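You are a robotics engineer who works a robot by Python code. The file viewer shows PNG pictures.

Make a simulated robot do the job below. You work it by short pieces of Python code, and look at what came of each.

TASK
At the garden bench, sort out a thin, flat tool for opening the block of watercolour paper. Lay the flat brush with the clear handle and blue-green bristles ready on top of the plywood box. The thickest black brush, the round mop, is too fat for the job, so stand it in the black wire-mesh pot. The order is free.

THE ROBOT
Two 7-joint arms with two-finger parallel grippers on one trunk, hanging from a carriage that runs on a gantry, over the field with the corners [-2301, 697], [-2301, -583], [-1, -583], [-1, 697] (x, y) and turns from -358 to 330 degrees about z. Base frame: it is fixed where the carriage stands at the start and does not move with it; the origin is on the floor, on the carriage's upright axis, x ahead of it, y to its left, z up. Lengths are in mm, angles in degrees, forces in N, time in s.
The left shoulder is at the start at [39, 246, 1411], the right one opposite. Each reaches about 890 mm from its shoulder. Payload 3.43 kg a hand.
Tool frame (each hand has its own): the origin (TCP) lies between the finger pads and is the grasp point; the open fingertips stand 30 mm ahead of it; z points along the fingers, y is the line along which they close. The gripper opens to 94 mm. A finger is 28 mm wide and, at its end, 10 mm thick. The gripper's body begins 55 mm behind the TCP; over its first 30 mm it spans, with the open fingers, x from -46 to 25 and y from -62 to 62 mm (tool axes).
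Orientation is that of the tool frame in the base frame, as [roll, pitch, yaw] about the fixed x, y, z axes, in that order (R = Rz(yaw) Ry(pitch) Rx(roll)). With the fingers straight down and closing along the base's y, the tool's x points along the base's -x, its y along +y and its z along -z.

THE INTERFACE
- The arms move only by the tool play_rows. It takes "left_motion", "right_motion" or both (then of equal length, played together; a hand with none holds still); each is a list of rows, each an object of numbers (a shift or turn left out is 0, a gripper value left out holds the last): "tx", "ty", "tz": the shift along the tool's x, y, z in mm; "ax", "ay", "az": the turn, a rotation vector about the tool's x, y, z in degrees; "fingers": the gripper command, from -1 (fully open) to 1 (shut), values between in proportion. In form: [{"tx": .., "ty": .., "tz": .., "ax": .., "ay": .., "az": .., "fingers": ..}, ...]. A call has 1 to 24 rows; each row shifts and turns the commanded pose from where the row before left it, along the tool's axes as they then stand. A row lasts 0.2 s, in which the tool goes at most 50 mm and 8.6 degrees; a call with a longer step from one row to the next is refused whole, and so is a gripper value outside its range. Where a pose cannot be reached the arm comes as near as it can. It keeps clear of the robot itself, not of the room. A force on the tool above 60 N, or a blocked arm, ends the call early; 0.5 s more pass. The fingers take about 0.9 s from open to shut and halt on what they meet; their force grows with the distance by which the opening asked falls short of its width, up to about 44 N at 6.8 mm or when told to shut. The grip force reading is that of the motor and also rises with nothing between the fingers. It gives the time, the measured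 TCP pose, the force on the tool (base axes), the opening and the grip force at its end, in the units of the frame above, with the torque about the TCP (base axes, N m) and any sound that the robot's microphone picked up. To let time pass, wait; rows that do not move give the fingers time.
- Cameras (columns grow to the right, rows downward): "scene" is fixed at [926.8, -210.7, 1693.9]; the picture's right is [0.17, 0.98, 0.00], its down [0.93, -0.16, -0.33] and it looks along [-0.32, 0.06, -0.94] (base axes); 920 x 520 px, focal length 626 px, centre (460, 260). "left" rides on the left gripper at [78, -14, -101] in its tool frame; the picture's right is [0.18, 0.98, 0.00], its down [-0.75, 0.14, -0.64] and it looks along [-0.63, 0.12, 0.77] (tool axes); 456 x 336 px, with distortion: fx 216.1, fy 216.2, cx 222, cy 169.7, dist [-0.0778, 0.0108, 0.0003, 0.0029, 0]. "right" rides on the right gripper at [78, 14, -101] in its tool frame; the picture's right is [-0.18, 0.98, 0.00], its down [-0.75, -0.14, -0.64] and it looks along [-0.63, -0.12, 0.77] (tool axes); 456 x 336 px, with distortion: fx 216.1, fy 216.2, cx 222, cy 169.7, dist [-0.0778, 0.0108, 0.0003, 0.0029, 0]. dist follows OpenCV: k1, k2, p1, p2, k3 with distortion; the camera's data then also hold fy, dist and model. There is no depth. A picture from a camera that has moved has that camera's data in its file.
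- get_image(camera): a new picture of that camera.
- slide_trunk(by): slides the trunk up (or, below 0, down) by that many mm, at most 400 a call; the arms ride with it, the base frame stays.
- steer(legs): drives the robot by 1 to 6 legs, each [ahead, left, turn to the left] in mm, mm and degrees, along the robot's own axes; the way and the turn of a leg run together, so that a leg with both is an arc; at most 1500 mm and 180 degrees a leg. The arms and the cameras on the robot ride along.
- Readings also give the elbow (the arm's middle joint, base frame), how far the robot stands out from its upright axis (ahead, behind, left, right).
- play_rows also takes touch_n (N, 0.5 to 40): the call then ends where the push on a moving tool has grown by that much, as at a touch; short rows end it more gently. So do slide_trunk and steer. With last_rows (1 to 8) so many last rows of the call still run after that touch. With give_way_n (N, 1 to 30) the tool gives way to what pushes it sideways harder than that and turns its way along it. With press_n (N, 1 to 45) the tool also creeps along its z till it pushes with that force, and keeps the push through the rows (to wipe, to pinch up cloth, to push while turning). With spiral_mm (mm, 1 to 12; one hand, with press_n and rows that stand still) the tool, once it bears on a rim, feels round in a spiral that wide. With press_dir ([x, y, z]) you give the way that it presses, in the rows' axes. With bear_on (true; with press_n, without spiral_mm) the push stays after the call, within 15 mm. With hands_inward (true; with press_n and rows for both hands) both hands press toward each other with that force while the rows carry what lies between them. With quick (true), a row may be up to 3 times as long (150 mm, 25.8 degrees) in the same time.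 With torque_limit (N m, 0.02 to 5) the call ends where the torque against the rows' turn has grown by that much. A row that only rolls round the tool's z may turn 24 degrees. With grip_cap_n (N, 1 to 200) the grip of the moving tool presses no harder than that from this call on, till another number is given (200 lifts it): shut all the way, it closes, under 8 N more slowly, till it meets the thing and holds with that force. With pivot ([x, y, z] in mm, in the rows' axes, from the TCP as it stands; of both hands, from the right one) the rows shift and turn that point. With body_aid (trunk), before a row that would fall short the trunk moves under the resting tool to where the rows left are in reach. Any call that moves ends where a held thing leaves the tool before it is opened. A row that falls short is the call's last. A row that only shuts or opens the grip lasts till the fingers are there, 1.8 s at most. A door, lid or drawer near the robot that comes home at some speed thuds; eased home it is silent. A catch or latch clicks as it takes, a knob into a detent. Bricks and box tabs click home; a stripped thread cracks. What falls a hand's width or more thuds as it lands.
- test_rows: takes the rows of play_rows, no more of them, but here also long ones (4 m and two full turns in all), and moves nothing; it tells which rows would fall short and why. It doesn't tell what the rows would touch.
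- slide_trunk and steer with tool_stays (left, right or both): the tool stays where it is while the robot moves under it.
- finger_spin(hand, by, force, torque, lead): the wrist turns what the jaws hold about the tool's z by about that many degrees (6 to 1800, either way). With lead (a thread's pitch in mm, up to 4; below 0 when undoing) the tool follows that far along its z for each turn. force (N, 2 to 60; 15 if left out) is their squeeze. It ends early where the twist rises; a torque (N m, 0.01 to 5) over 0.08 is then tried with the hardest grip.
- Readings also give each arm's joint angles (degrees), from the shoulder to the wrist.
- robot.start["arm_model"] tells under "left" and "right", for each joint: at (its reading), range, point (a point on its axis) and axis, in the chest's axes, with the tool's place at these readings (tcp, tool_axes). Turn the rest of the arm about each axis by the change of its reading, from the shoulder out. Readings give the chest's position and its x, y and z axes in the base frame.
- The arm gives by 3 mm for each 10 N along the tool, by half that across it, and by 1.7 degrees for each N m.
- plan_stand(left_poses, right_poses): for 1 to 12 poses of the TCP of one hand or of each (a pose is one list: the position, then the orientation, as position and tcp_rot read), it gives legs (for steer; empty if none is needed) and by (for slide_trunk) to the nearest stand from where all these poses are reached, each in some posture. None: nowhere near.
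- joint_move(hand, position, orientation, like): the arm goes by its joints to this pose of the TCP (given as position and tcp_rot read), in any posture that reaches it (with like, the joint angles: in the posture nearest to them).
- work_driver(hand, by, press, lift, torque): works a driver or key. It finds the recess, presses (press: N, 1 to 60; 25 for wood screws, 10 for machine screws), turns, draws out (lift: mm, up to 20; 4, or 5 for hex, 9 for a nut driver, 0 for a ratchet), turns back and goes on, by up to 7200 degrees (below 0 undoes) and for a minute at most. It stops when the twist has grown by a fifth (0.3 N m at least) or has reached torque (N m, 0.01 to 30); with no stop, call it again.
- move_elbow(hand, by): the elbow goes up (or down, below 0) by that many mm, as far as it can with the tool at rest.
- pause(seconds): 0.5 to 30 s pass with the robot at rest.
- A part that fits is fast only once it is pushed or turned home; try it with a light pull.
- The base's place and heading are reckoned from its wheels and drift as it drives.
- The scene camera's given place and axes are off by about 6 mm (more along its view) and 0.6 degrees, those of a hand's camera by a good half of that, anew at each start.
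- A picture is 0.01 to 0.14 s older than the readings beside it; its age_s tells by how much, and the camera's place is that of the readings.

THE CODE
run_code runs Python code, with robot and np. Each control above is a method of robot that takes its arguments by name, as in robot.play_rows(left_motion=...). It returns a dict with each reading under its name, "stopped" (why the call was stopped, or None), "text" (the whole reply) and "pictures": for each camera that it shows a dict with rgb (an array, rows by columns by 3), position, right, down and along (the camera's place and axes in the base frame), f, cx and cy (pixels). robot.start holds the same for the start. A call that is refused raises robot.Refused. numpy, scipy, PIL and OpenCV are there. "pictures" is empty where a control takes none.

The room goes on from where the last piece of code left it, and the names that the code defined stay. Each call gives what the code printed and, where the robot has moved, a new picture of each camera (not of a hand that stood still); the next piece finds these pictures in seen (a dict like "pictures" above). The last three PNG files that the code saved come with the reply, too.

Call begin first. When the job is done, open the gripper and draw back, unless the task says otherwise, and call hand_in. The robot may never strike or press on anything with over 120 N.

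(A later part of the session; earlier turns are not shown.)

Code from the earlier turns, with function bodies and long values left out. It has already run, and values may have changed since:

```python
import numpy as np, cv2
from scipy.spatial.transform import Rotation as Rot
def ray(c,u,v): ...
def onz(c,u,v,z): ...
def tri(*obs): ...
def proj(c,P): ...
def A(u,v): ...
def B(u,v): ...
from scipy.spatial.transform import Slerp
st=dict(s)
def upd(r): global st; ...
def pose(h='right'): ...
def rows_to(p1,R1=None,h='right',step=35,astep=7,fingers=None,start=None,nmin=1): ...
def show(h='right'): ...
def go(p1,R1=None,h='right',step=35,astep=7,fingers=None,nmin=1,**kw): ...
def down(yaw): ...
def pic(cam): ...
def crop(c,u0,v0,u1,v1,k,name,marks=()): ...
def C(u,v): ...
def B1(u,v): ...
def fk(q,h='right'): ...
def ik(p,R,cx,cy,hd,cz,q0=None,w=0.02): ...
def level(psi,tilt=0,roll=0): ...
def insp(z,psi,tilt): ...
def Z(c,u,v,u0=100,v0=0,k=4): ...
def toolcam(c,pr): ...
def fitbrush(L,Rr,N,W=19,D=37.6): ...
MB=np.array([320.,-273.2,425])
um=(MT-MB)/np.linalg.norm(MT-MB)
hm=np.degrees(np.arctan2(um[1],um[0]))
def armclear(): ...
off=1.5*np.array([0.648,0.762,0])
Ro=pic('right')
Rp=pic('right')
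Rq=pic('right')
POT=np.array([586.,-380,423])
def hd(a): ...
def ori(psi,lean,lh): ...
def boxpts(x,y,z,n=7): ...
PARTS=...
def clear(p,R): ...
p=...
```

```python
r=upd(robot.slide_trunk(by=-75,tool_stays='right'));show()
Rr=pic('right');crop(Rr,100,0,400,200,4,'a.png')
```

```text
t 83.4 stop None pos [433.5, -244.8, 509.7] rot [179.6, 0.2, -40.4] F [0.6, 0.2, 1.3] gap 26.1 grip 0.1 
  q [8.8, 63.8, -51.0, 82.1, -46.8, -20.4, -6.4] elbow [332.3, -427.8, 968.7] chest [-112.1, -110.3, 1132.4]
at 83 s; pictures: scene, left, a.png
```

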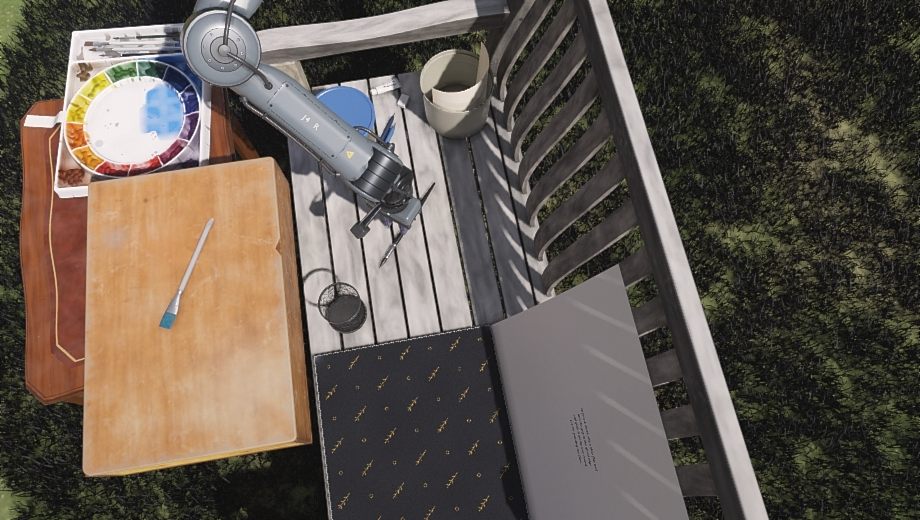

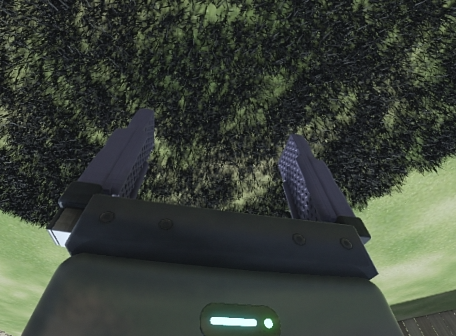

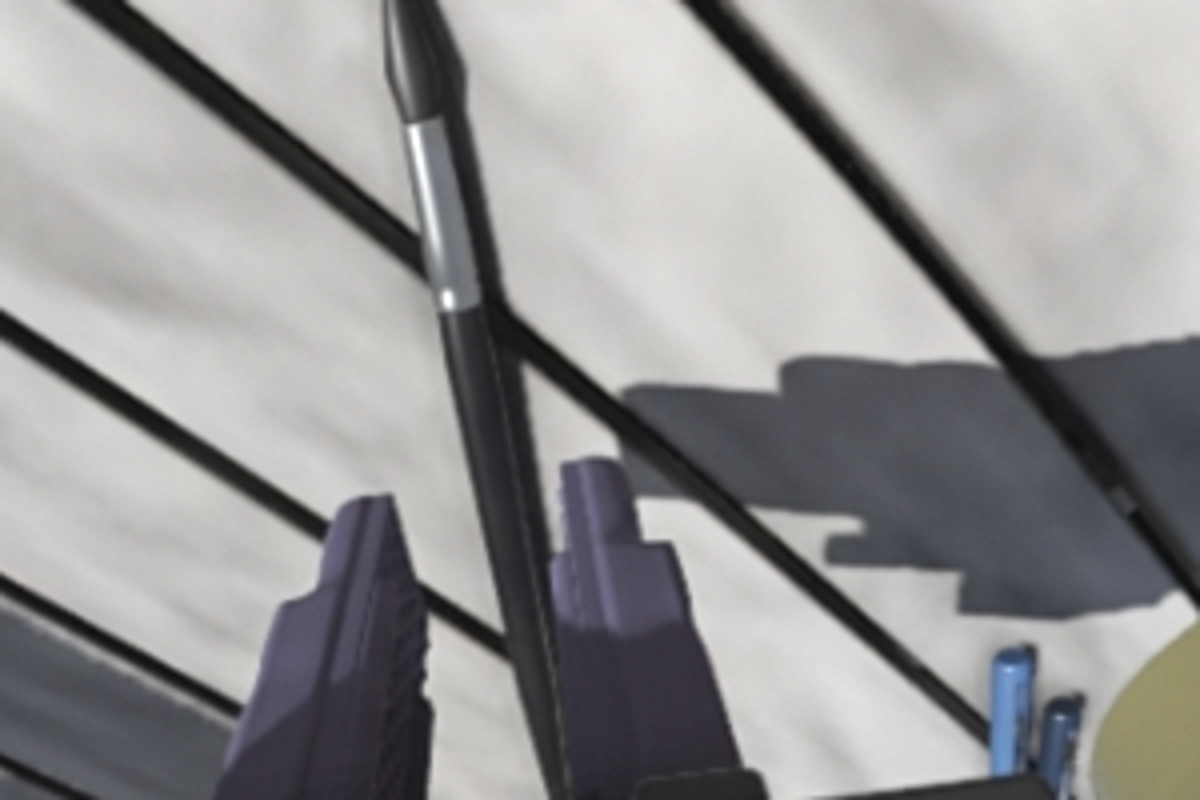

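```python
f0=onz(*Z(Rr,460,308),425);f1=onz(*Z(Rr,422,121),425);h1=onz(*Z(Rr,528,650),425)
u2=(f1-h1)/np.linalg.norm(f1-h1);h2=np.degrees(np.arctan2(u2[1],u2[0]));print(f0,f1,h1,h2,np.linalg.norm(f1-f0))
g2=f0-u2*33+0.5*np.array([0.648,0.762,0]);print(g2)
go([g2[0],g2[1],470],down(h2),step=12)
r=go([g2[0],g2[1],444],down(h2),step=2,touch_n=2.5)
Rs=pic('right');crop(Rs,100,0,400,200,4,'a.png',marks=[f0,g2,f1])
```

```text
[ 452.50916127 -259.53908178  425.        ] [ 479.28626816 -282.25061134  425.        ] [ 382.48081063 -199.68185035  425.        ] -40.46202197848853 35.11163664555684
[ 427.72556405 -237.74293383  425.        ]
t 84.6 stop None pos [428.4, -238.3, 469.7] rot [179.7, -0.2, -40.3] F [0.4, 0.7, 0.8] gap 26.1 grip 0.2 
  q [9.8, 57.7, -52.9, 73.9, -43.3, -20.8, -11.1] elbow [321.3, -411.5, 937.4] chest [-112.4, -109.9, 1132.4]
["right joints allow a turn about the tool's z of: [360.0, -180.0]"]
t 87.4 stop stopped in row 12 (right hand): the force on the tool changed by as much as was asked; the commanded pose now lies on the row's line, as far along as the tool got pos [427.7, -235.1, 449.1] rot [-179.8, 0.0, -40.4] F [-0.5, 0.3, 0.7] gap 26.1 grip 0.1 
  q [10.1, 55.0, -53.7, 69.7, -41.0, -19.9, -13.6] elbow [315.2, -403.1, 925.4] chest [-112.1, -110.2, 1132.3]
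["right joints allow a turn about the tool's z of: [360.0, -200.0]", "stopped in row 12 (right hand): the force on the tool changed by as much as was asked; the commanded pose now lies on the row's line, as far along as the tool got"]
at 87 s; pictures: scene, right, a.png
```

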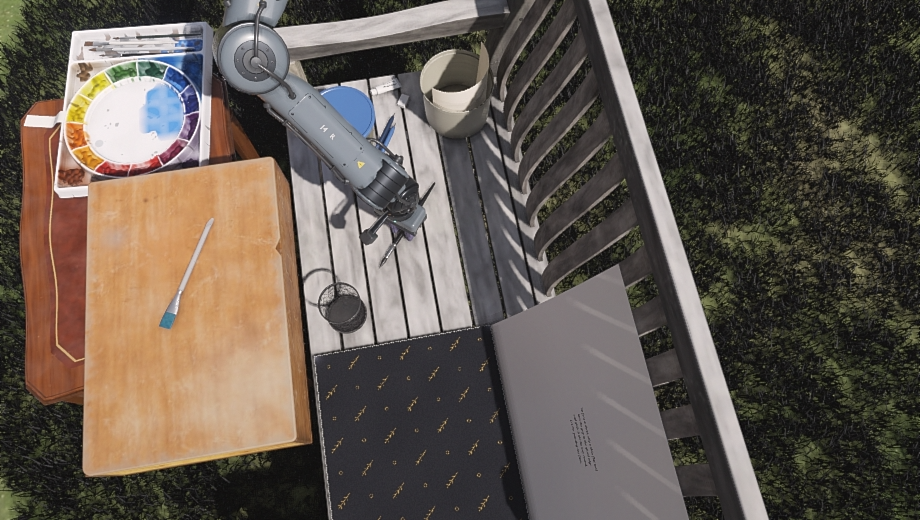

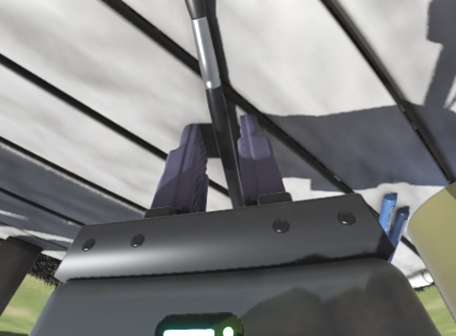

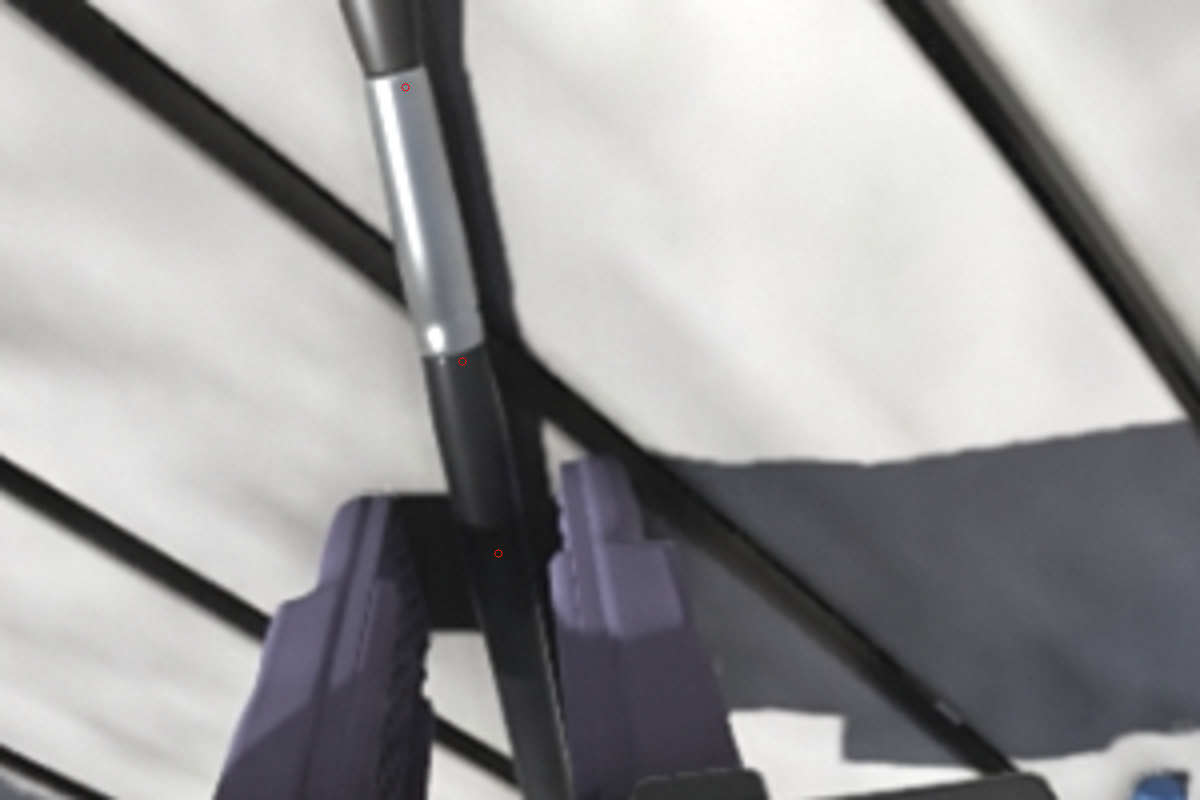

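```python
upd(robot.play_rows(right_motion=[{'tz':-1.2}]))
upd(robot.play_rows(right_motion=[{'fingers':1}],grip_cap_n=15));show()
upd(robot.play_rows(right_motion=[{},{}]));show()
pg=pose();Rt=pic('right');crop(Rt,100,0,400,200,3,'a.png')
go([430,-236,490],down(h2),step=10)
go([470,-250,600],down(h2),step=20)
Ru=pic('right');crop(Ru,100,0,400,200,3,'b.png')
Rhi=ori(-42,15,0)
print(robot.test_rows(right_motion=rows_to([540,-290,680],Rhi,step=20,astep=5))['text'][:600])
```

```text
t 89.4 stop None pos [426.7, -235.9, 452.3] rot [-179.9, 0.1, -40.7] F [0.2, -0.7, -0.2] gap 10.2 grip 16.3 
  q [10.1, 55.1, -53.6, 69.8, -41.1, -19.8, -13.2] elbow [318.8, -402.8, 924.7] chest [-112.2, -110.2, 1132.3]
t 89.9 stop None pos [426.7, -235.9, 452.3] rot [-179.9, 0.1, -40.7] F [-0.7, -0.6, -1.4] gap 10.1 grip 15.9 
  q [10.1, 55.1, -53.6, 69.8, -41.1, -19.8, -13.2] elbow [318.8, -402.8, 924.7] chest [-112.1, -110.2, 1132.3]
t 91.2 stop None pos [430.2, -238.0, 489.0] rot [-179.7, -0.1, -40.3] F [0.0, 0.1, -0.4] gap 10.1 grip 16.3 
  q [8.9, 60.7, -51.7, 78.6, -44.4, -21.1, -8.8] elbow [326.3, -420.7, 950.5] chest [-112.1, -110.1, 1132.3]
["right joints allow a turn about the tool's z of: [360.0, -180.0]"]
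t 92.9 stop None pos [470.5, -250.0, 598.4] rot [179.6, 0.1, -40.7] F [0.1, -1.0, -0.1] gap 10.1 grip 16.6 
  q [10.9, 74.0, -45.9, 91.6, -56.2, -16.5, 0.5] elbow [346.3, -452.1, 1023.8] chest [-112.3, -110.1, 1132.3]
["right joints allow a turn about the tool's z of: [190.0, -170.0]"]
right hand would fall short: row 13, 14, 15, 16 (row 13: joint 3, 5 at its end (1 is at the shoulder); short by 5.0 mm and 3.0 degrees; another posture of the arm reaches the last pose; with body_aid the robot looks for a place from which the rows are in reach)
at 93 s; pictures: scene, right, a.png, b.png
```

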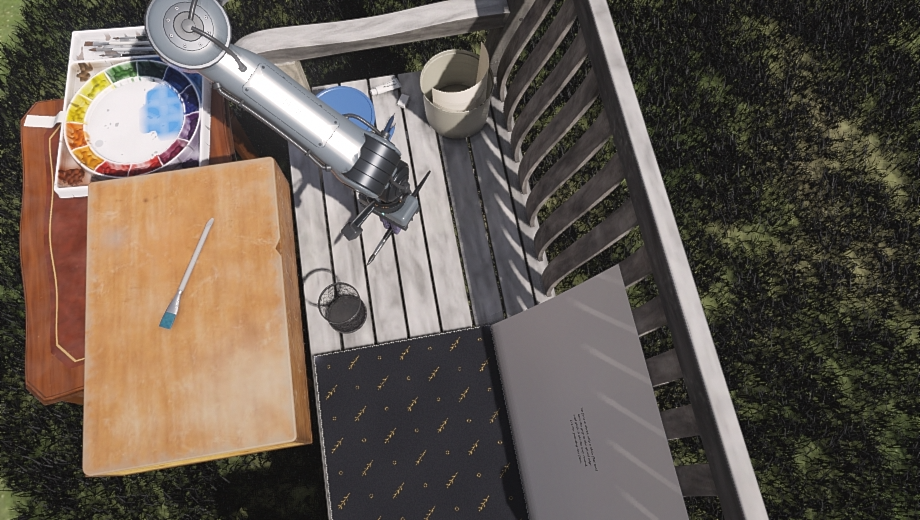

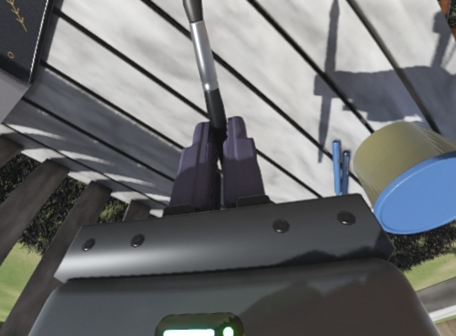

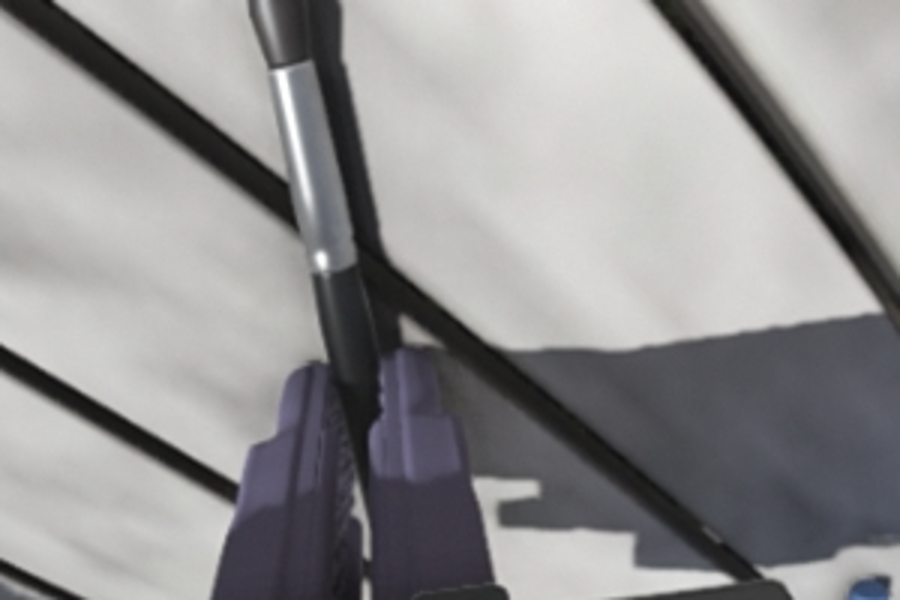

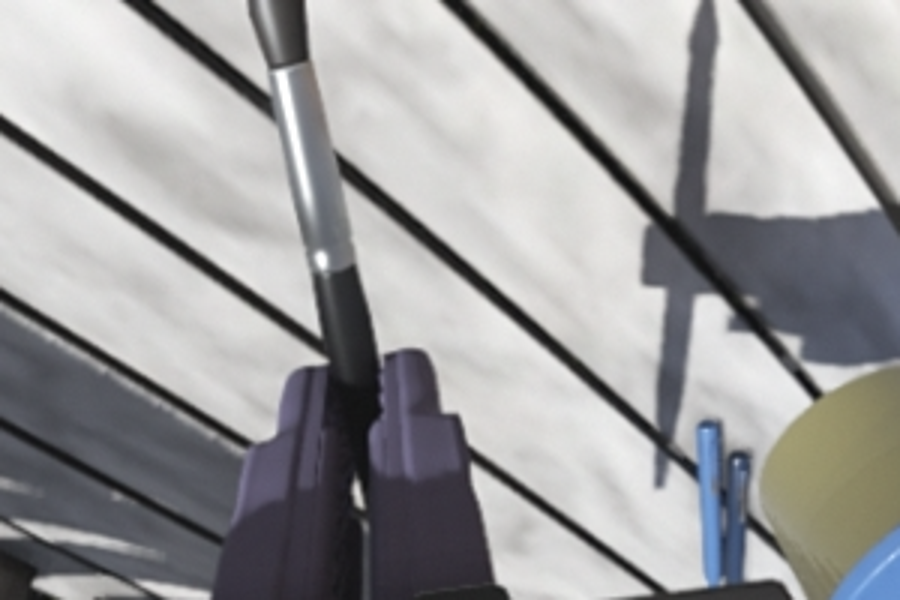

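```python
BUTT=np.array([-135,0,26.5])
def tcp_for(butt,R): return np.array(butt)-R.apply(BUTT)
def longrows(seq):
    rows=[];cur=pose()
    for p,R in seq:
        rows+=rows_to(p,R,step=1000,astep=30,start=cur);cur=(np.array(p,float),R)
    return rows
for psi,lh,l0 in[(-42,0,15),(-42,0,25),(-35,0,15),(-30,0,20),(-30,-5,25),(-35,-10,22),(-50,0,20),(-60,0,20),(-25,5,20)]:
    Ra_=ori(psi,l0,lh);Rb_=ori(psi,30,lh)
    b0=POT+hd(lh)*(5 if l0<20 else 14)+[0,0,112];b1=POT-hd(lh)*24+[0,0,15];b2=POT-hd(lh)*26
    pre=tcp_for(b0,Ra_)+[-25,50,10]
    seq=[(pre,Ra_),(tcp_for(b0,Ra_),Ra_),(tcp_for(b1,Ra_),Ra_),(tcp_for(b2,Rb_),Rb_),(tcp_for(b2,Rb_)-Rb_.apply([0,0,60]),Rb_)]
    rows=longrows(seq)
    print(psi,lh,l0,len(rows),robot.test_rows(right_motion=rows)['text'][:170],clear(*seq[1]))
```

```text
-42 0 15 7 right hand would fall short: row 3 (row 3: the arm would meet the robot's body; short by 12.0 mm and 6.0 degrees; another posture of the arm reaches the last pose; with b {'fing': (26, 132, 226), 'body': (58, 121, 206), 'cam': (95, 229, 322)}
-42 0 25 7 every row is in reach {'fing': (26, 128, 216), 'body': (54, 123, 206), 'cam': (95, 231, 324)}
-35 0 15 7 every row is in reach {'fing': (24, 132, 227), 'body': (45, 122, 209), 'cam': (83, 231, 325)}
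-30 0 20 7 every row is in reach {'fing': (23, 131, 223), 'body': (35, 125, 213), 'cam': (76, 233, 329)}
-30 -5 25 7 every row is in reach {'fing': (16, 129, 218), 'body': (27, 128, 217), 'cam': (70, 236, 332)}
-35 -10 22 7 every row is in reach {'fing': (12, 130, 222), 'body': (31, 127, 216), 'cam': (71, 235, 331)}
-50 0 20 7 right hand would fall short: row 3 (row 3: joint 3, 5 at its end (1 is at the shoulder); short by 10.0 mm and 5.0 degrees; another posture of the arm reaches the last pos {'fing': (28, 130, 220), 'body': (70, 121, 201), 'cam': (108, 229, 320)}
-60 0 20 7 right hand would fall short: row 3, 4 (row 3: joint 3, 5 at its end (1 is at the shoulder); short by 21.0 mm and 10.0 degrees; another posture of the arm reaches the last {'fing': (32, 130, 219), 'body': (88, 118, 195), 'cam': (124, 227, 314)}
-25 5 20 7 every row is in reach {'fing': (27, 131, 223), 'body': (31, 125, 213), 'cam': (74, 233, 329)}
at 93 s; pictures: scene
```

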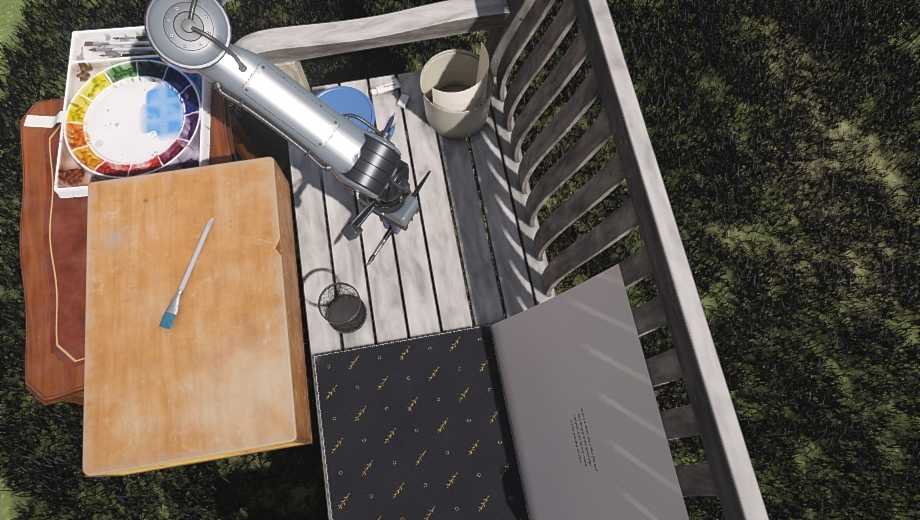

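```python
psi,lh=-35,0
Ra_=ori(psi,24,lh)
b0=POT+hd(lh)*13+[0,0,115]
pre=tcp_for(b0,Ra_)+[-20,55,5];print(pre)
print(robot.test_rows(right_motion=rows_to(pre,Ra_,step=15,astep=4))['text'][:300])
p0,R0_=pose()
Rm_=Slerp([0,1],Rot.concatenate([R0_,Ra_]))(0.6)
go(p0+(pre-p0)*0.6,Rm_,step=15,astep=4);armclear()
go(pre,Ra_,step=15,astep=4);armclear()
Rv=pic('right');Sv=pic('scene')
p,R=pose()
mk=[p+R.apply([t,0,26.5]) for t in(-135,-100,-60,33,68,94)]
crop(Rv,100,0,400,200,3,'a.png',marks=mk);crop(Sv,260,190,460,370,6,'b.png',marks=mk+[POT,POT+[0,0,90]])
```

```text
[ 613.5158948  -310.72028115  675.40843114]
every row is in reach
t 95.4 stop None pos [557.1, -285.0, 645.7] rot [171.7, -41.4, -27.0] F [-0.1, 0.1, 0.2] gap 10.1 grip 15.9 
  q [19.8, 69.0, -51.7, 91.7, -65.2, -62.5, -2.0] elbow [358.2, -426.2, 1004.2] chest [-112.1, -110.2, 1132.3]
["right joints allow a turn about the tool's z of: [360.0, -180.0]"]
axis distance to box (forearm, link5, link6) [242. 238. 206.] j5 [ 483. -214.  859.]
t 97.4 stop None pos [613.7, -310.3, 674.8] rot [148.0, -66.2, -0.5] F [-0.3, -0.3, 0.4] gap 10.1 grip 16.5 
  q [35.0, 68.5, -79.4, 85.5, -39.3, -84.5, -20.6] elbow [373.6, -406.8, 1009.4] chest [-112.0, -110.1, 1132.3]
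["right joints allow a turn about the tool's z of: [360.0, -210.0]"]
axis distance to box (forearm, link5, link6) [219. 223. 194.] j5 [ 476. -227.  814.]
at 97 s; pictures: scene, right, a.png, b.png
```

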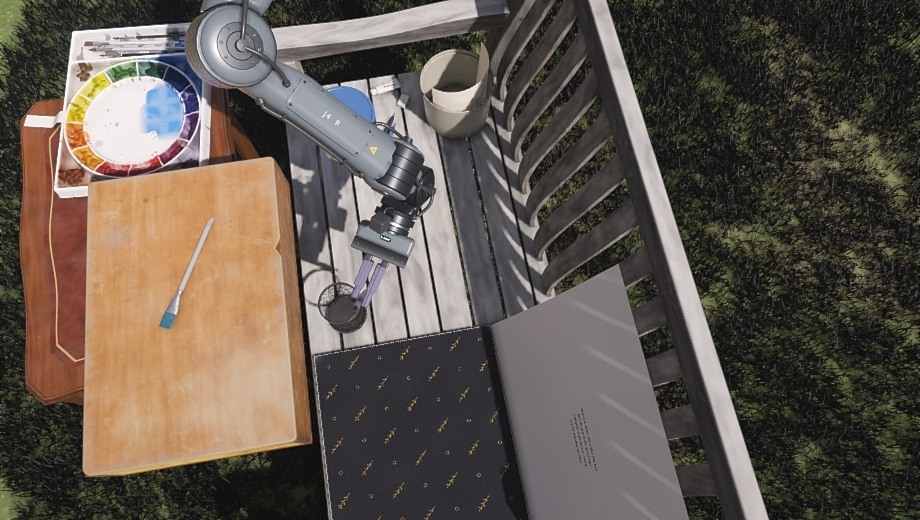

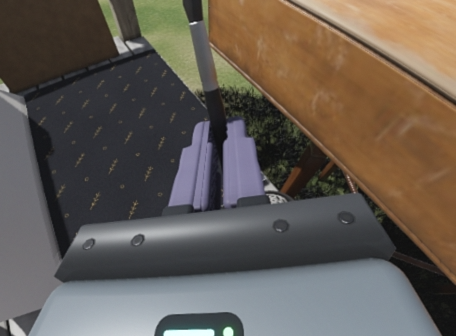

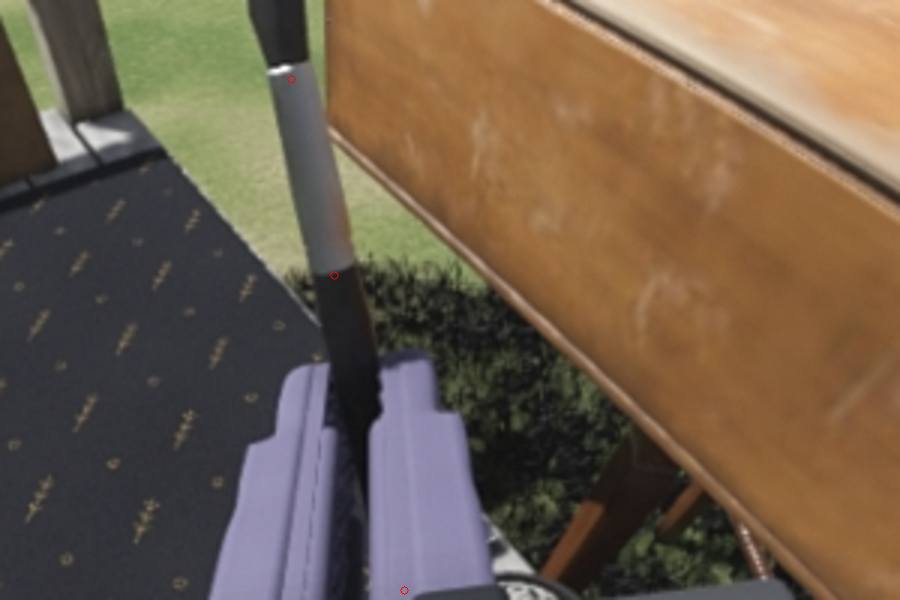

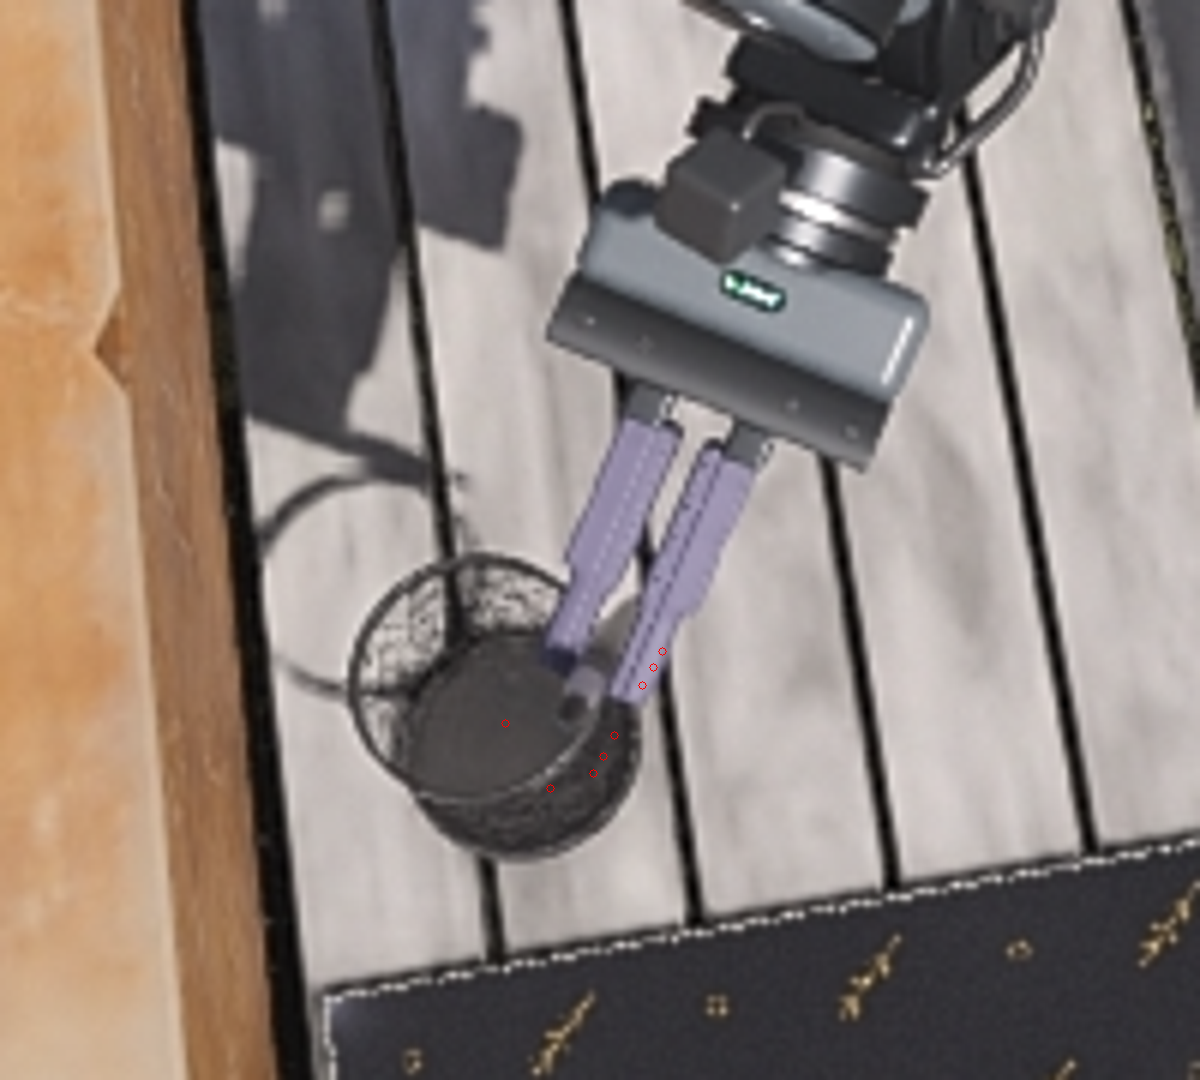

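```python
def sview(name,extra=()):
    Sv=dict(pic('scene'));Sv['cx']-=4.6;Sv['cy']-=7.5
    p,R=pose();b=p+R.apply(BUTT);print('butt',b.round(1),'rel pot',(b-POT).round(1))
    crop(Sv,290,240,410,350,9,name,marks=[b,POT,POT+[0,0,90]]+list(extra));return Sv
b0=POT+hd(lh)*13+[0,0,108]
go(tcp_for(b0,Ra_),Ra_,step=10);armclear()
Sv=sview('a.png')
```

```text
t 99.1 stop None pos [633.8, -364.3, 664.7] rot [147.0, -65.8, 0.3] F [0.2, 1.0, -0.6] gap 10.1 grip 15.7 
  q [42.5, 71.7, -95.2, 81.4, -27.6, -76.3, -24.6] elbow [378.8, -411.8, 1031.5] chest [-112.1, -110.3, 1132.3]
["right joints allow a turn about the tool's z of: [360.0, -200.0]"]
axis distance to box (forearm, link5, link6) [178. 169. 140.] j5 [ 485. -278.  805.]
butt [ 598.8 -378.9  532.5] rel pot [ 12.8   1.1 109.5]
at 99 s; pictures: scene, right, a.png
```

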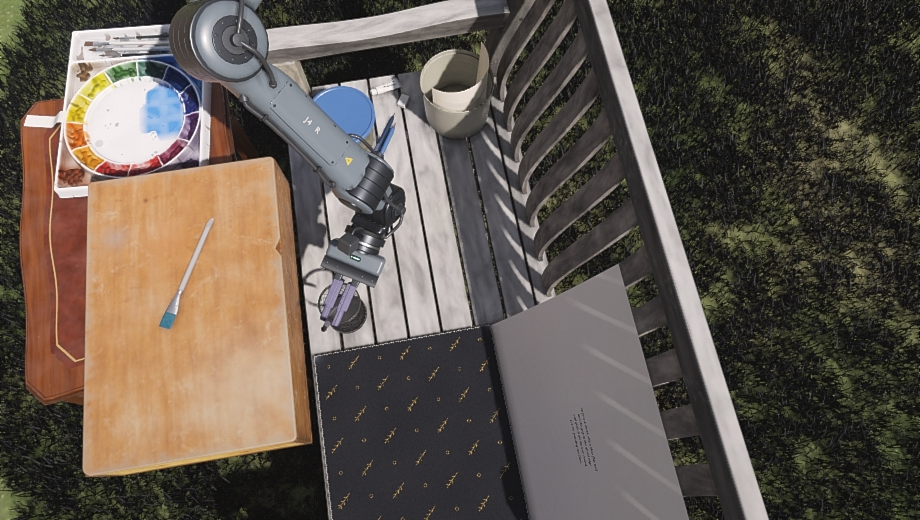

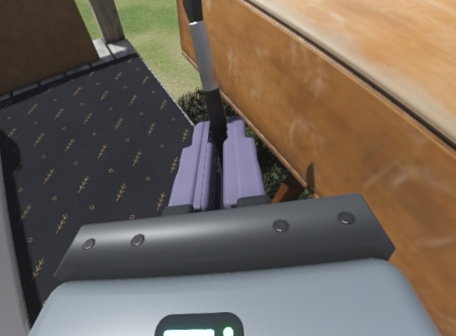

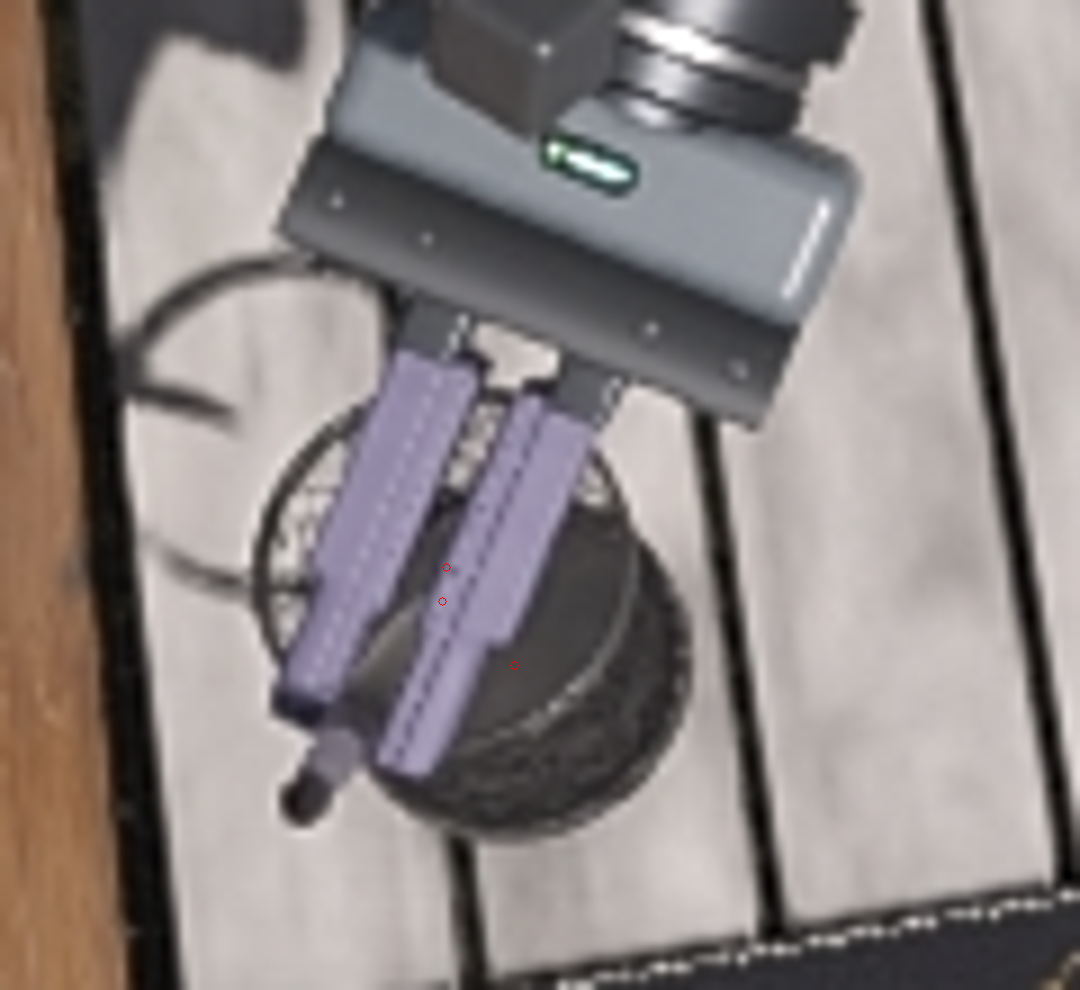

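```python
bm=POT+hd(lh)*(-5)+[0,0,62]
go(tcp_for(bm,Ra_),Ra_,step=5,touch_n=2.5);armclear()
Sv=sview('a.png')
if not st['stopped']:
    Rb_=ori(psi,28,lh)
    b1=POT+hd(lh)*(-23)+[0,0,12]
    print(clear(tcp_for(b1,Rb_),Rb_))
    go(tcp_for(b1,Rb_),Rb_,step=4,touch_n=2.5);armclear()
    Sv=sview('b.png')
```

```text
t 101.7 stop None pos [614.0, -365.3, 615.9] rot [147.1, -65.8, 0.4] F [0.0, -0.7, -0.4] gap 10.1 grip 16.0 
  q [39.0, 65.8, -97.9, 75.2, -23.4, -75.8, -22.8] elbow [372.6, -389.4, 1002.2] chest [-112.3, -110.0, 1132.3]
["right joints allow a turn about the tool's z of: [360.0, -200.0]"]
axis distance to box (forearm, link5, link6) [158. 160. 139.] j5 [ 467. -276.  758.]
butt [ 579.1 -379.9  483.6] rel pot [-6.9  0.1 60.6]
{'fing': (41, 20, 113), 'body': (41, 35, 111), 'cam': (69, 133, 227)}
t 104.8 stop None pos [608.2, -369.0, 565.4] rot [148.4, -62.5, 0.0] F [0.6, 0.2, 0.1] gap 10.1 grip 15.7 
  q [36.5, 59.6, -100.5, 65.9, -19.9, -69.6, -23.3] elbow [364.0, -371.6, 971.5] chest [-112.2, -110.2, 1132.3]
["right joints allow a turn about the tool's z of: [360.0, -200.0]"]
axis distance to box (forearm, link5, link6) [144. 152. 133.] j5 [ 461. -279.  717.]
butt [ 565.9 -382.9  435.2] rel pot [-20.1  -2.9  12.2]
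at 105 s; pictures: scene, right, a.png, b.png
```

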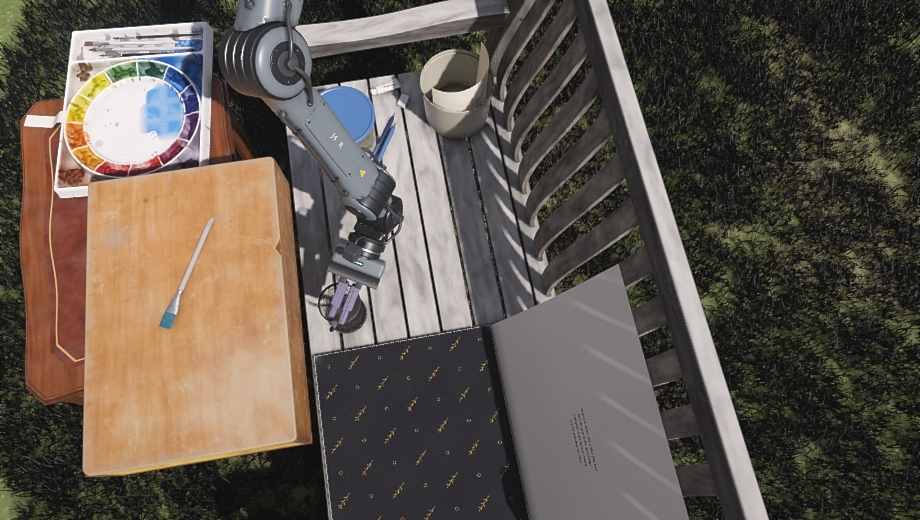

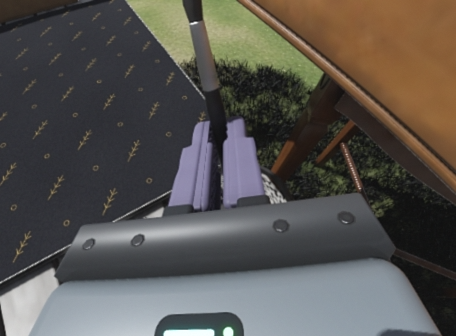

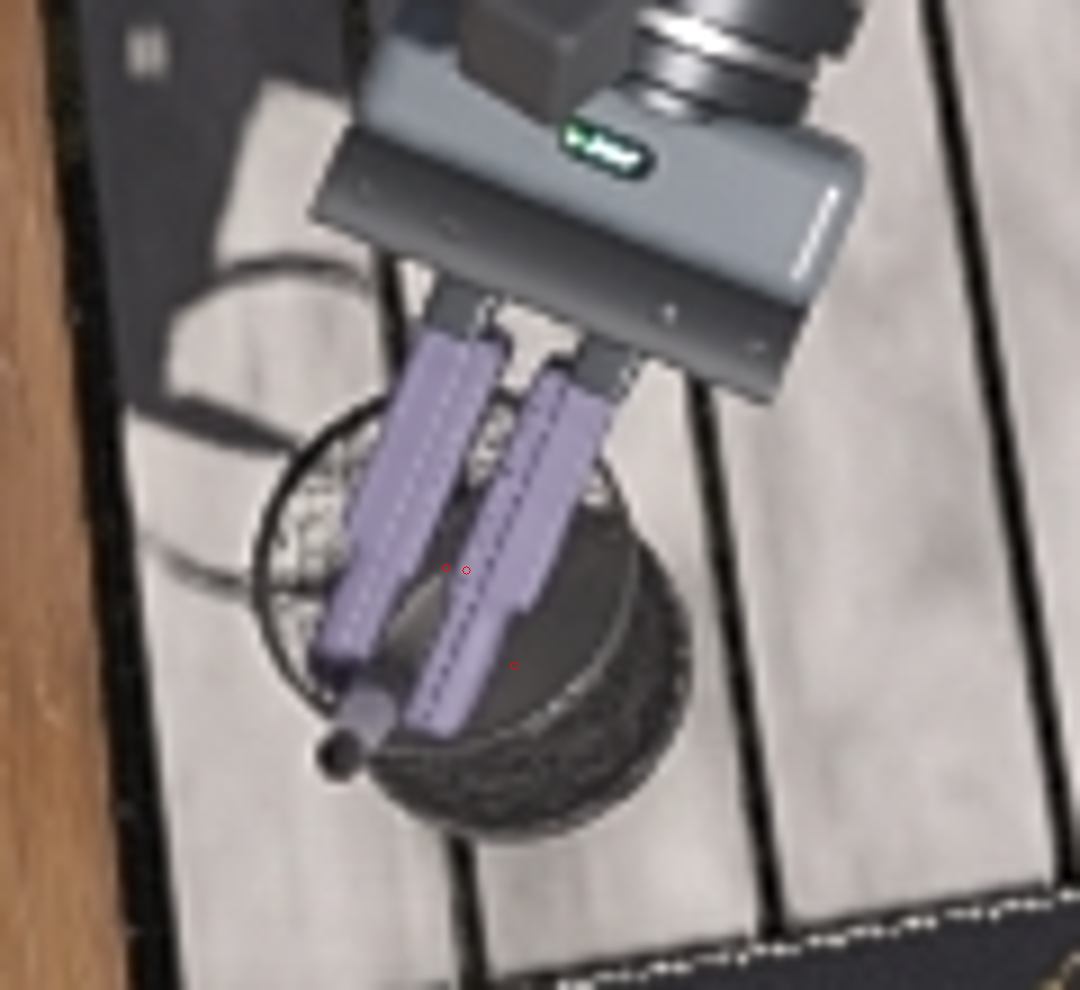

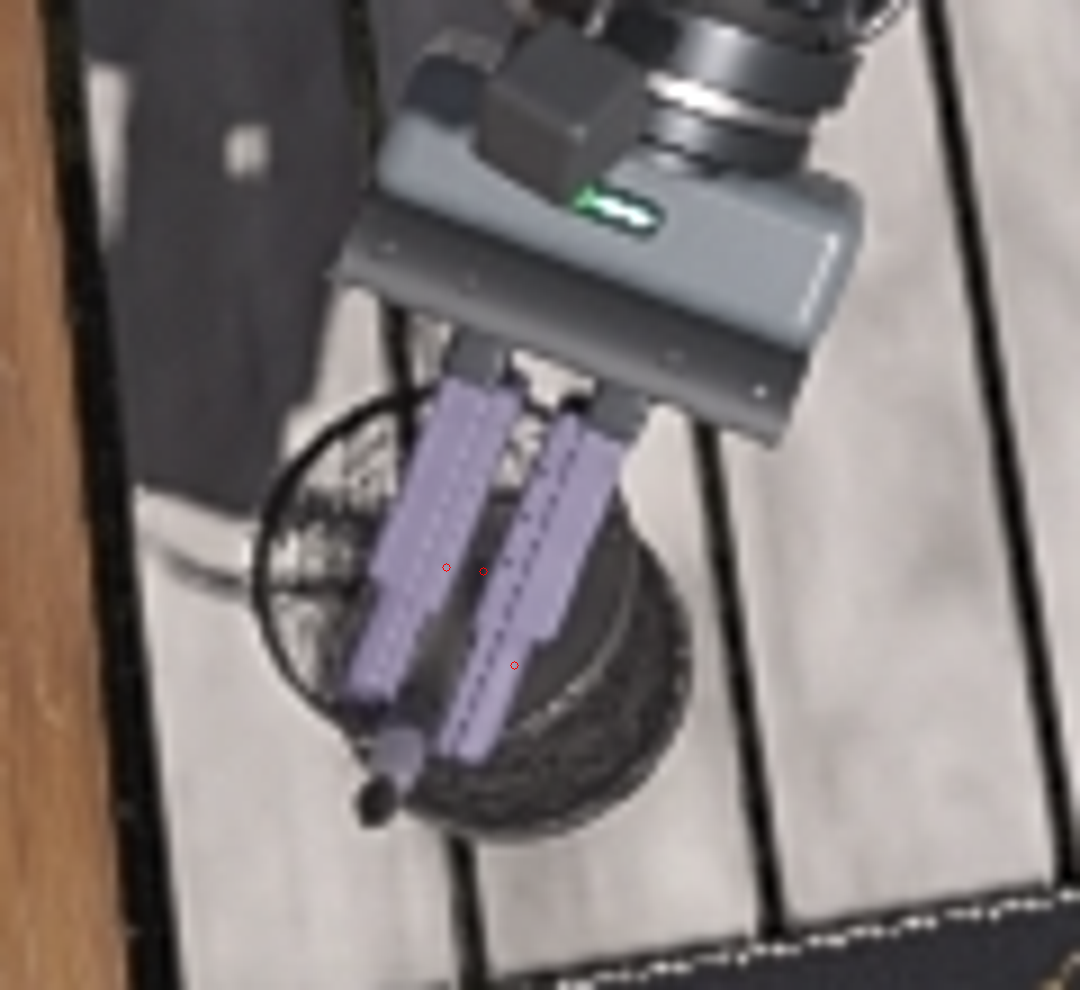

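```python
Rb_=ori(psi,31,lh)
b2=POT+hd(lh)*(-28)+[0,0,6]
go(tcp_for(b2,Rb_),Rb_,step=2,astep=1,touch_n=1.8)
if not st['stopped']:
    b2=POT+hd(lh)*(-29)+[0,0,-3]
    go(tcp_for(b2,Rb_),Rb_,step=1,touch_n=1.5)
Sv=sview('a.png');Rw=pic('right');crop(Rw,100,0,400,200,3,'b.png')
```

```text
t 106.1 stop None pos [607.5, -366.1, 556.2] rot [149.5, -59.1, -0.5] F [-0.6, -0.8, -1.0] gap 10.1 grip 16.5 
  q [36.2, 59.2, -99.5, 65.0, -21.3, -66.1, -24.4] elbow [366.5, -369.3, 968.1] chest [-112.2, -110.2, 1132.3]
["right joints allow a turn about the tool's z of: [360.0, -190.0]"]
t 108.4 stop stopped in row 9 (right hand): the force on the tool changed by as much as was asked; the commanded pose now lies on the row's line, as far along as the tool got pos [606.8, -367.0, 549.1] rot [148.7, -59.1, 0.2] F [-0.6, 0.5, 0.4] gap 10.1 grip 15.9 
  q [35.7, 57.9, -99.6, 63.0, -21.0, -65.6, -24.6] elbow [365.4, -364.7, 963.9] chest [-112.1, -110.2, 1132.3]
["right joints allow a turn about the tool's z of: [360.0, -190.0]", "stopped in row 9 (right hand): the force on the tool changed by as much as was asked; the commanded pose now lies on the row's line, as far along as the tool got"]
butt [ 556.9 -380.9  421.6] rel pot [-29.1  -0.9  -1.4]
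at 108 s; pictures: scene, right, a.png, b.png
```

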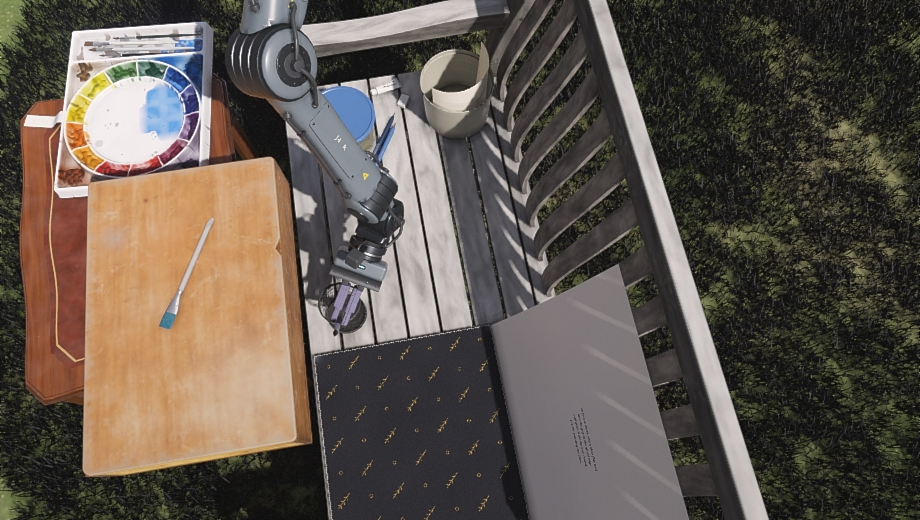

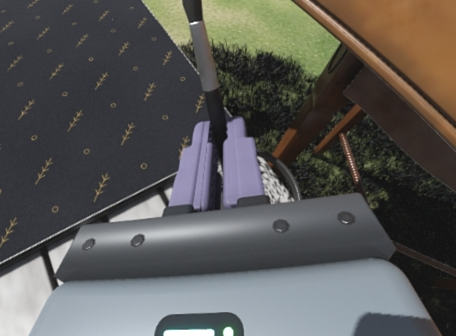

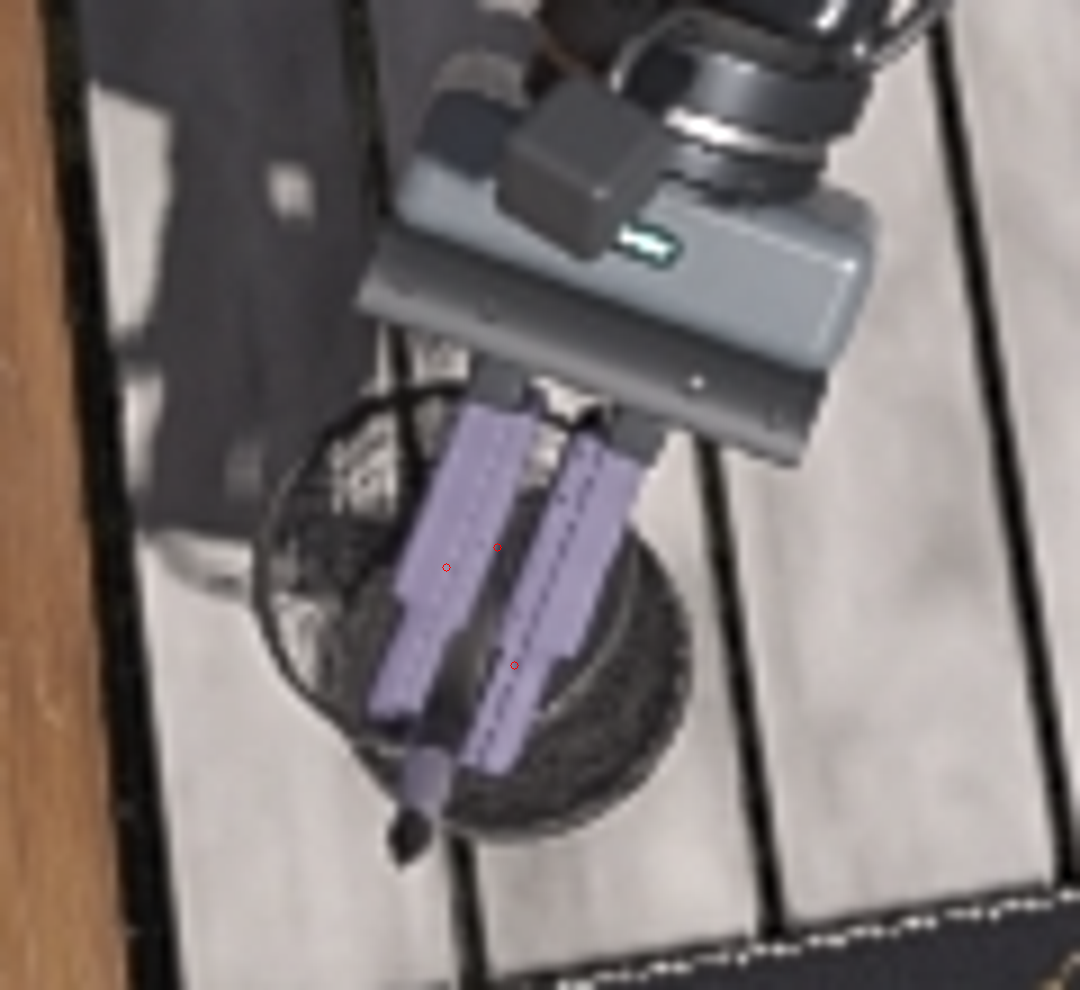

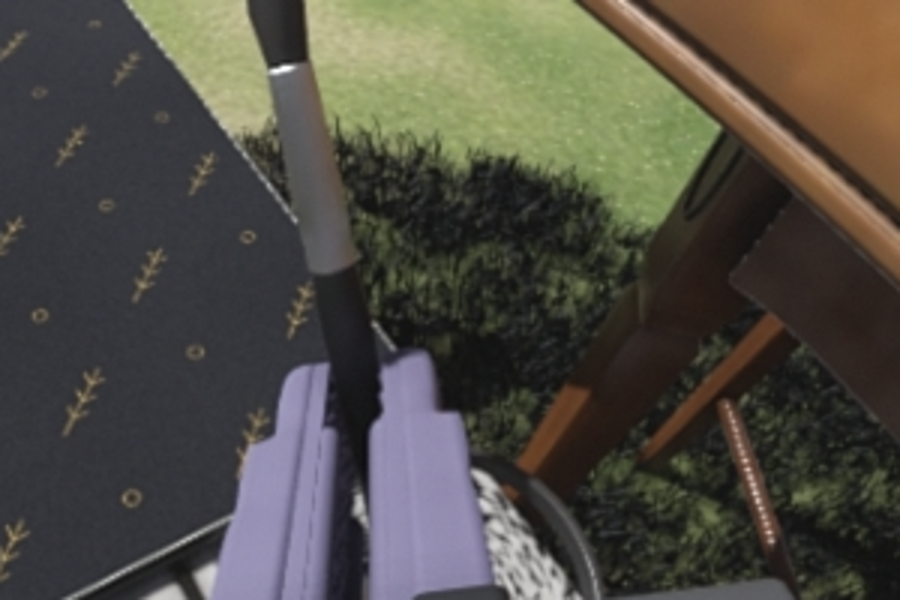

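```python
upd(robot.play_rows(right_motion=[{'fingers':0.70},{},{},{}]));show()
upd(robot.play_rows(right_motion=[{'fingers':0.55},{},{'fingers':0.4},{},{},{}]));show()
upd(robot.pause(seconds=1.0))
Sv=sview('a.png');Rw=pic('right');crop(Rw,100,0,400,200,3,'b.png')
```

```text
t 109.3 stop None pos [606.9, -367.0, 549.1] rot [148.7, -59.1, 0.2] F [-0.2, -0.8, -1.1] gap 13.9 grip 0.2 
  q [35.7, 57.9, -99.6, 63.0, -21.0, -65.6, -24.6] elbow [365.4, -364.7, 963.9] chest [-112.1, -110.2, 1132.3]
t 111.5 stop None pos [606.8, -367.0, 549.1] rot [148.7, -59.1, 0.2] F [-0.4, 0.0, 0.2] gap 28.0 grip 0.1 
  q [35.7, 57.9, -99.6, 63.0, -21.0, -65.6, -24.6] elbow [365.4, -364.7, 963.9] chest [-112.1, -110.2, 1132.3]
butt [ 556.9 -380.9  421.6] rel pot [-29.1  -0.9  -1.4]
at 113 s; pictures: scene, right, a.png, b.png
```

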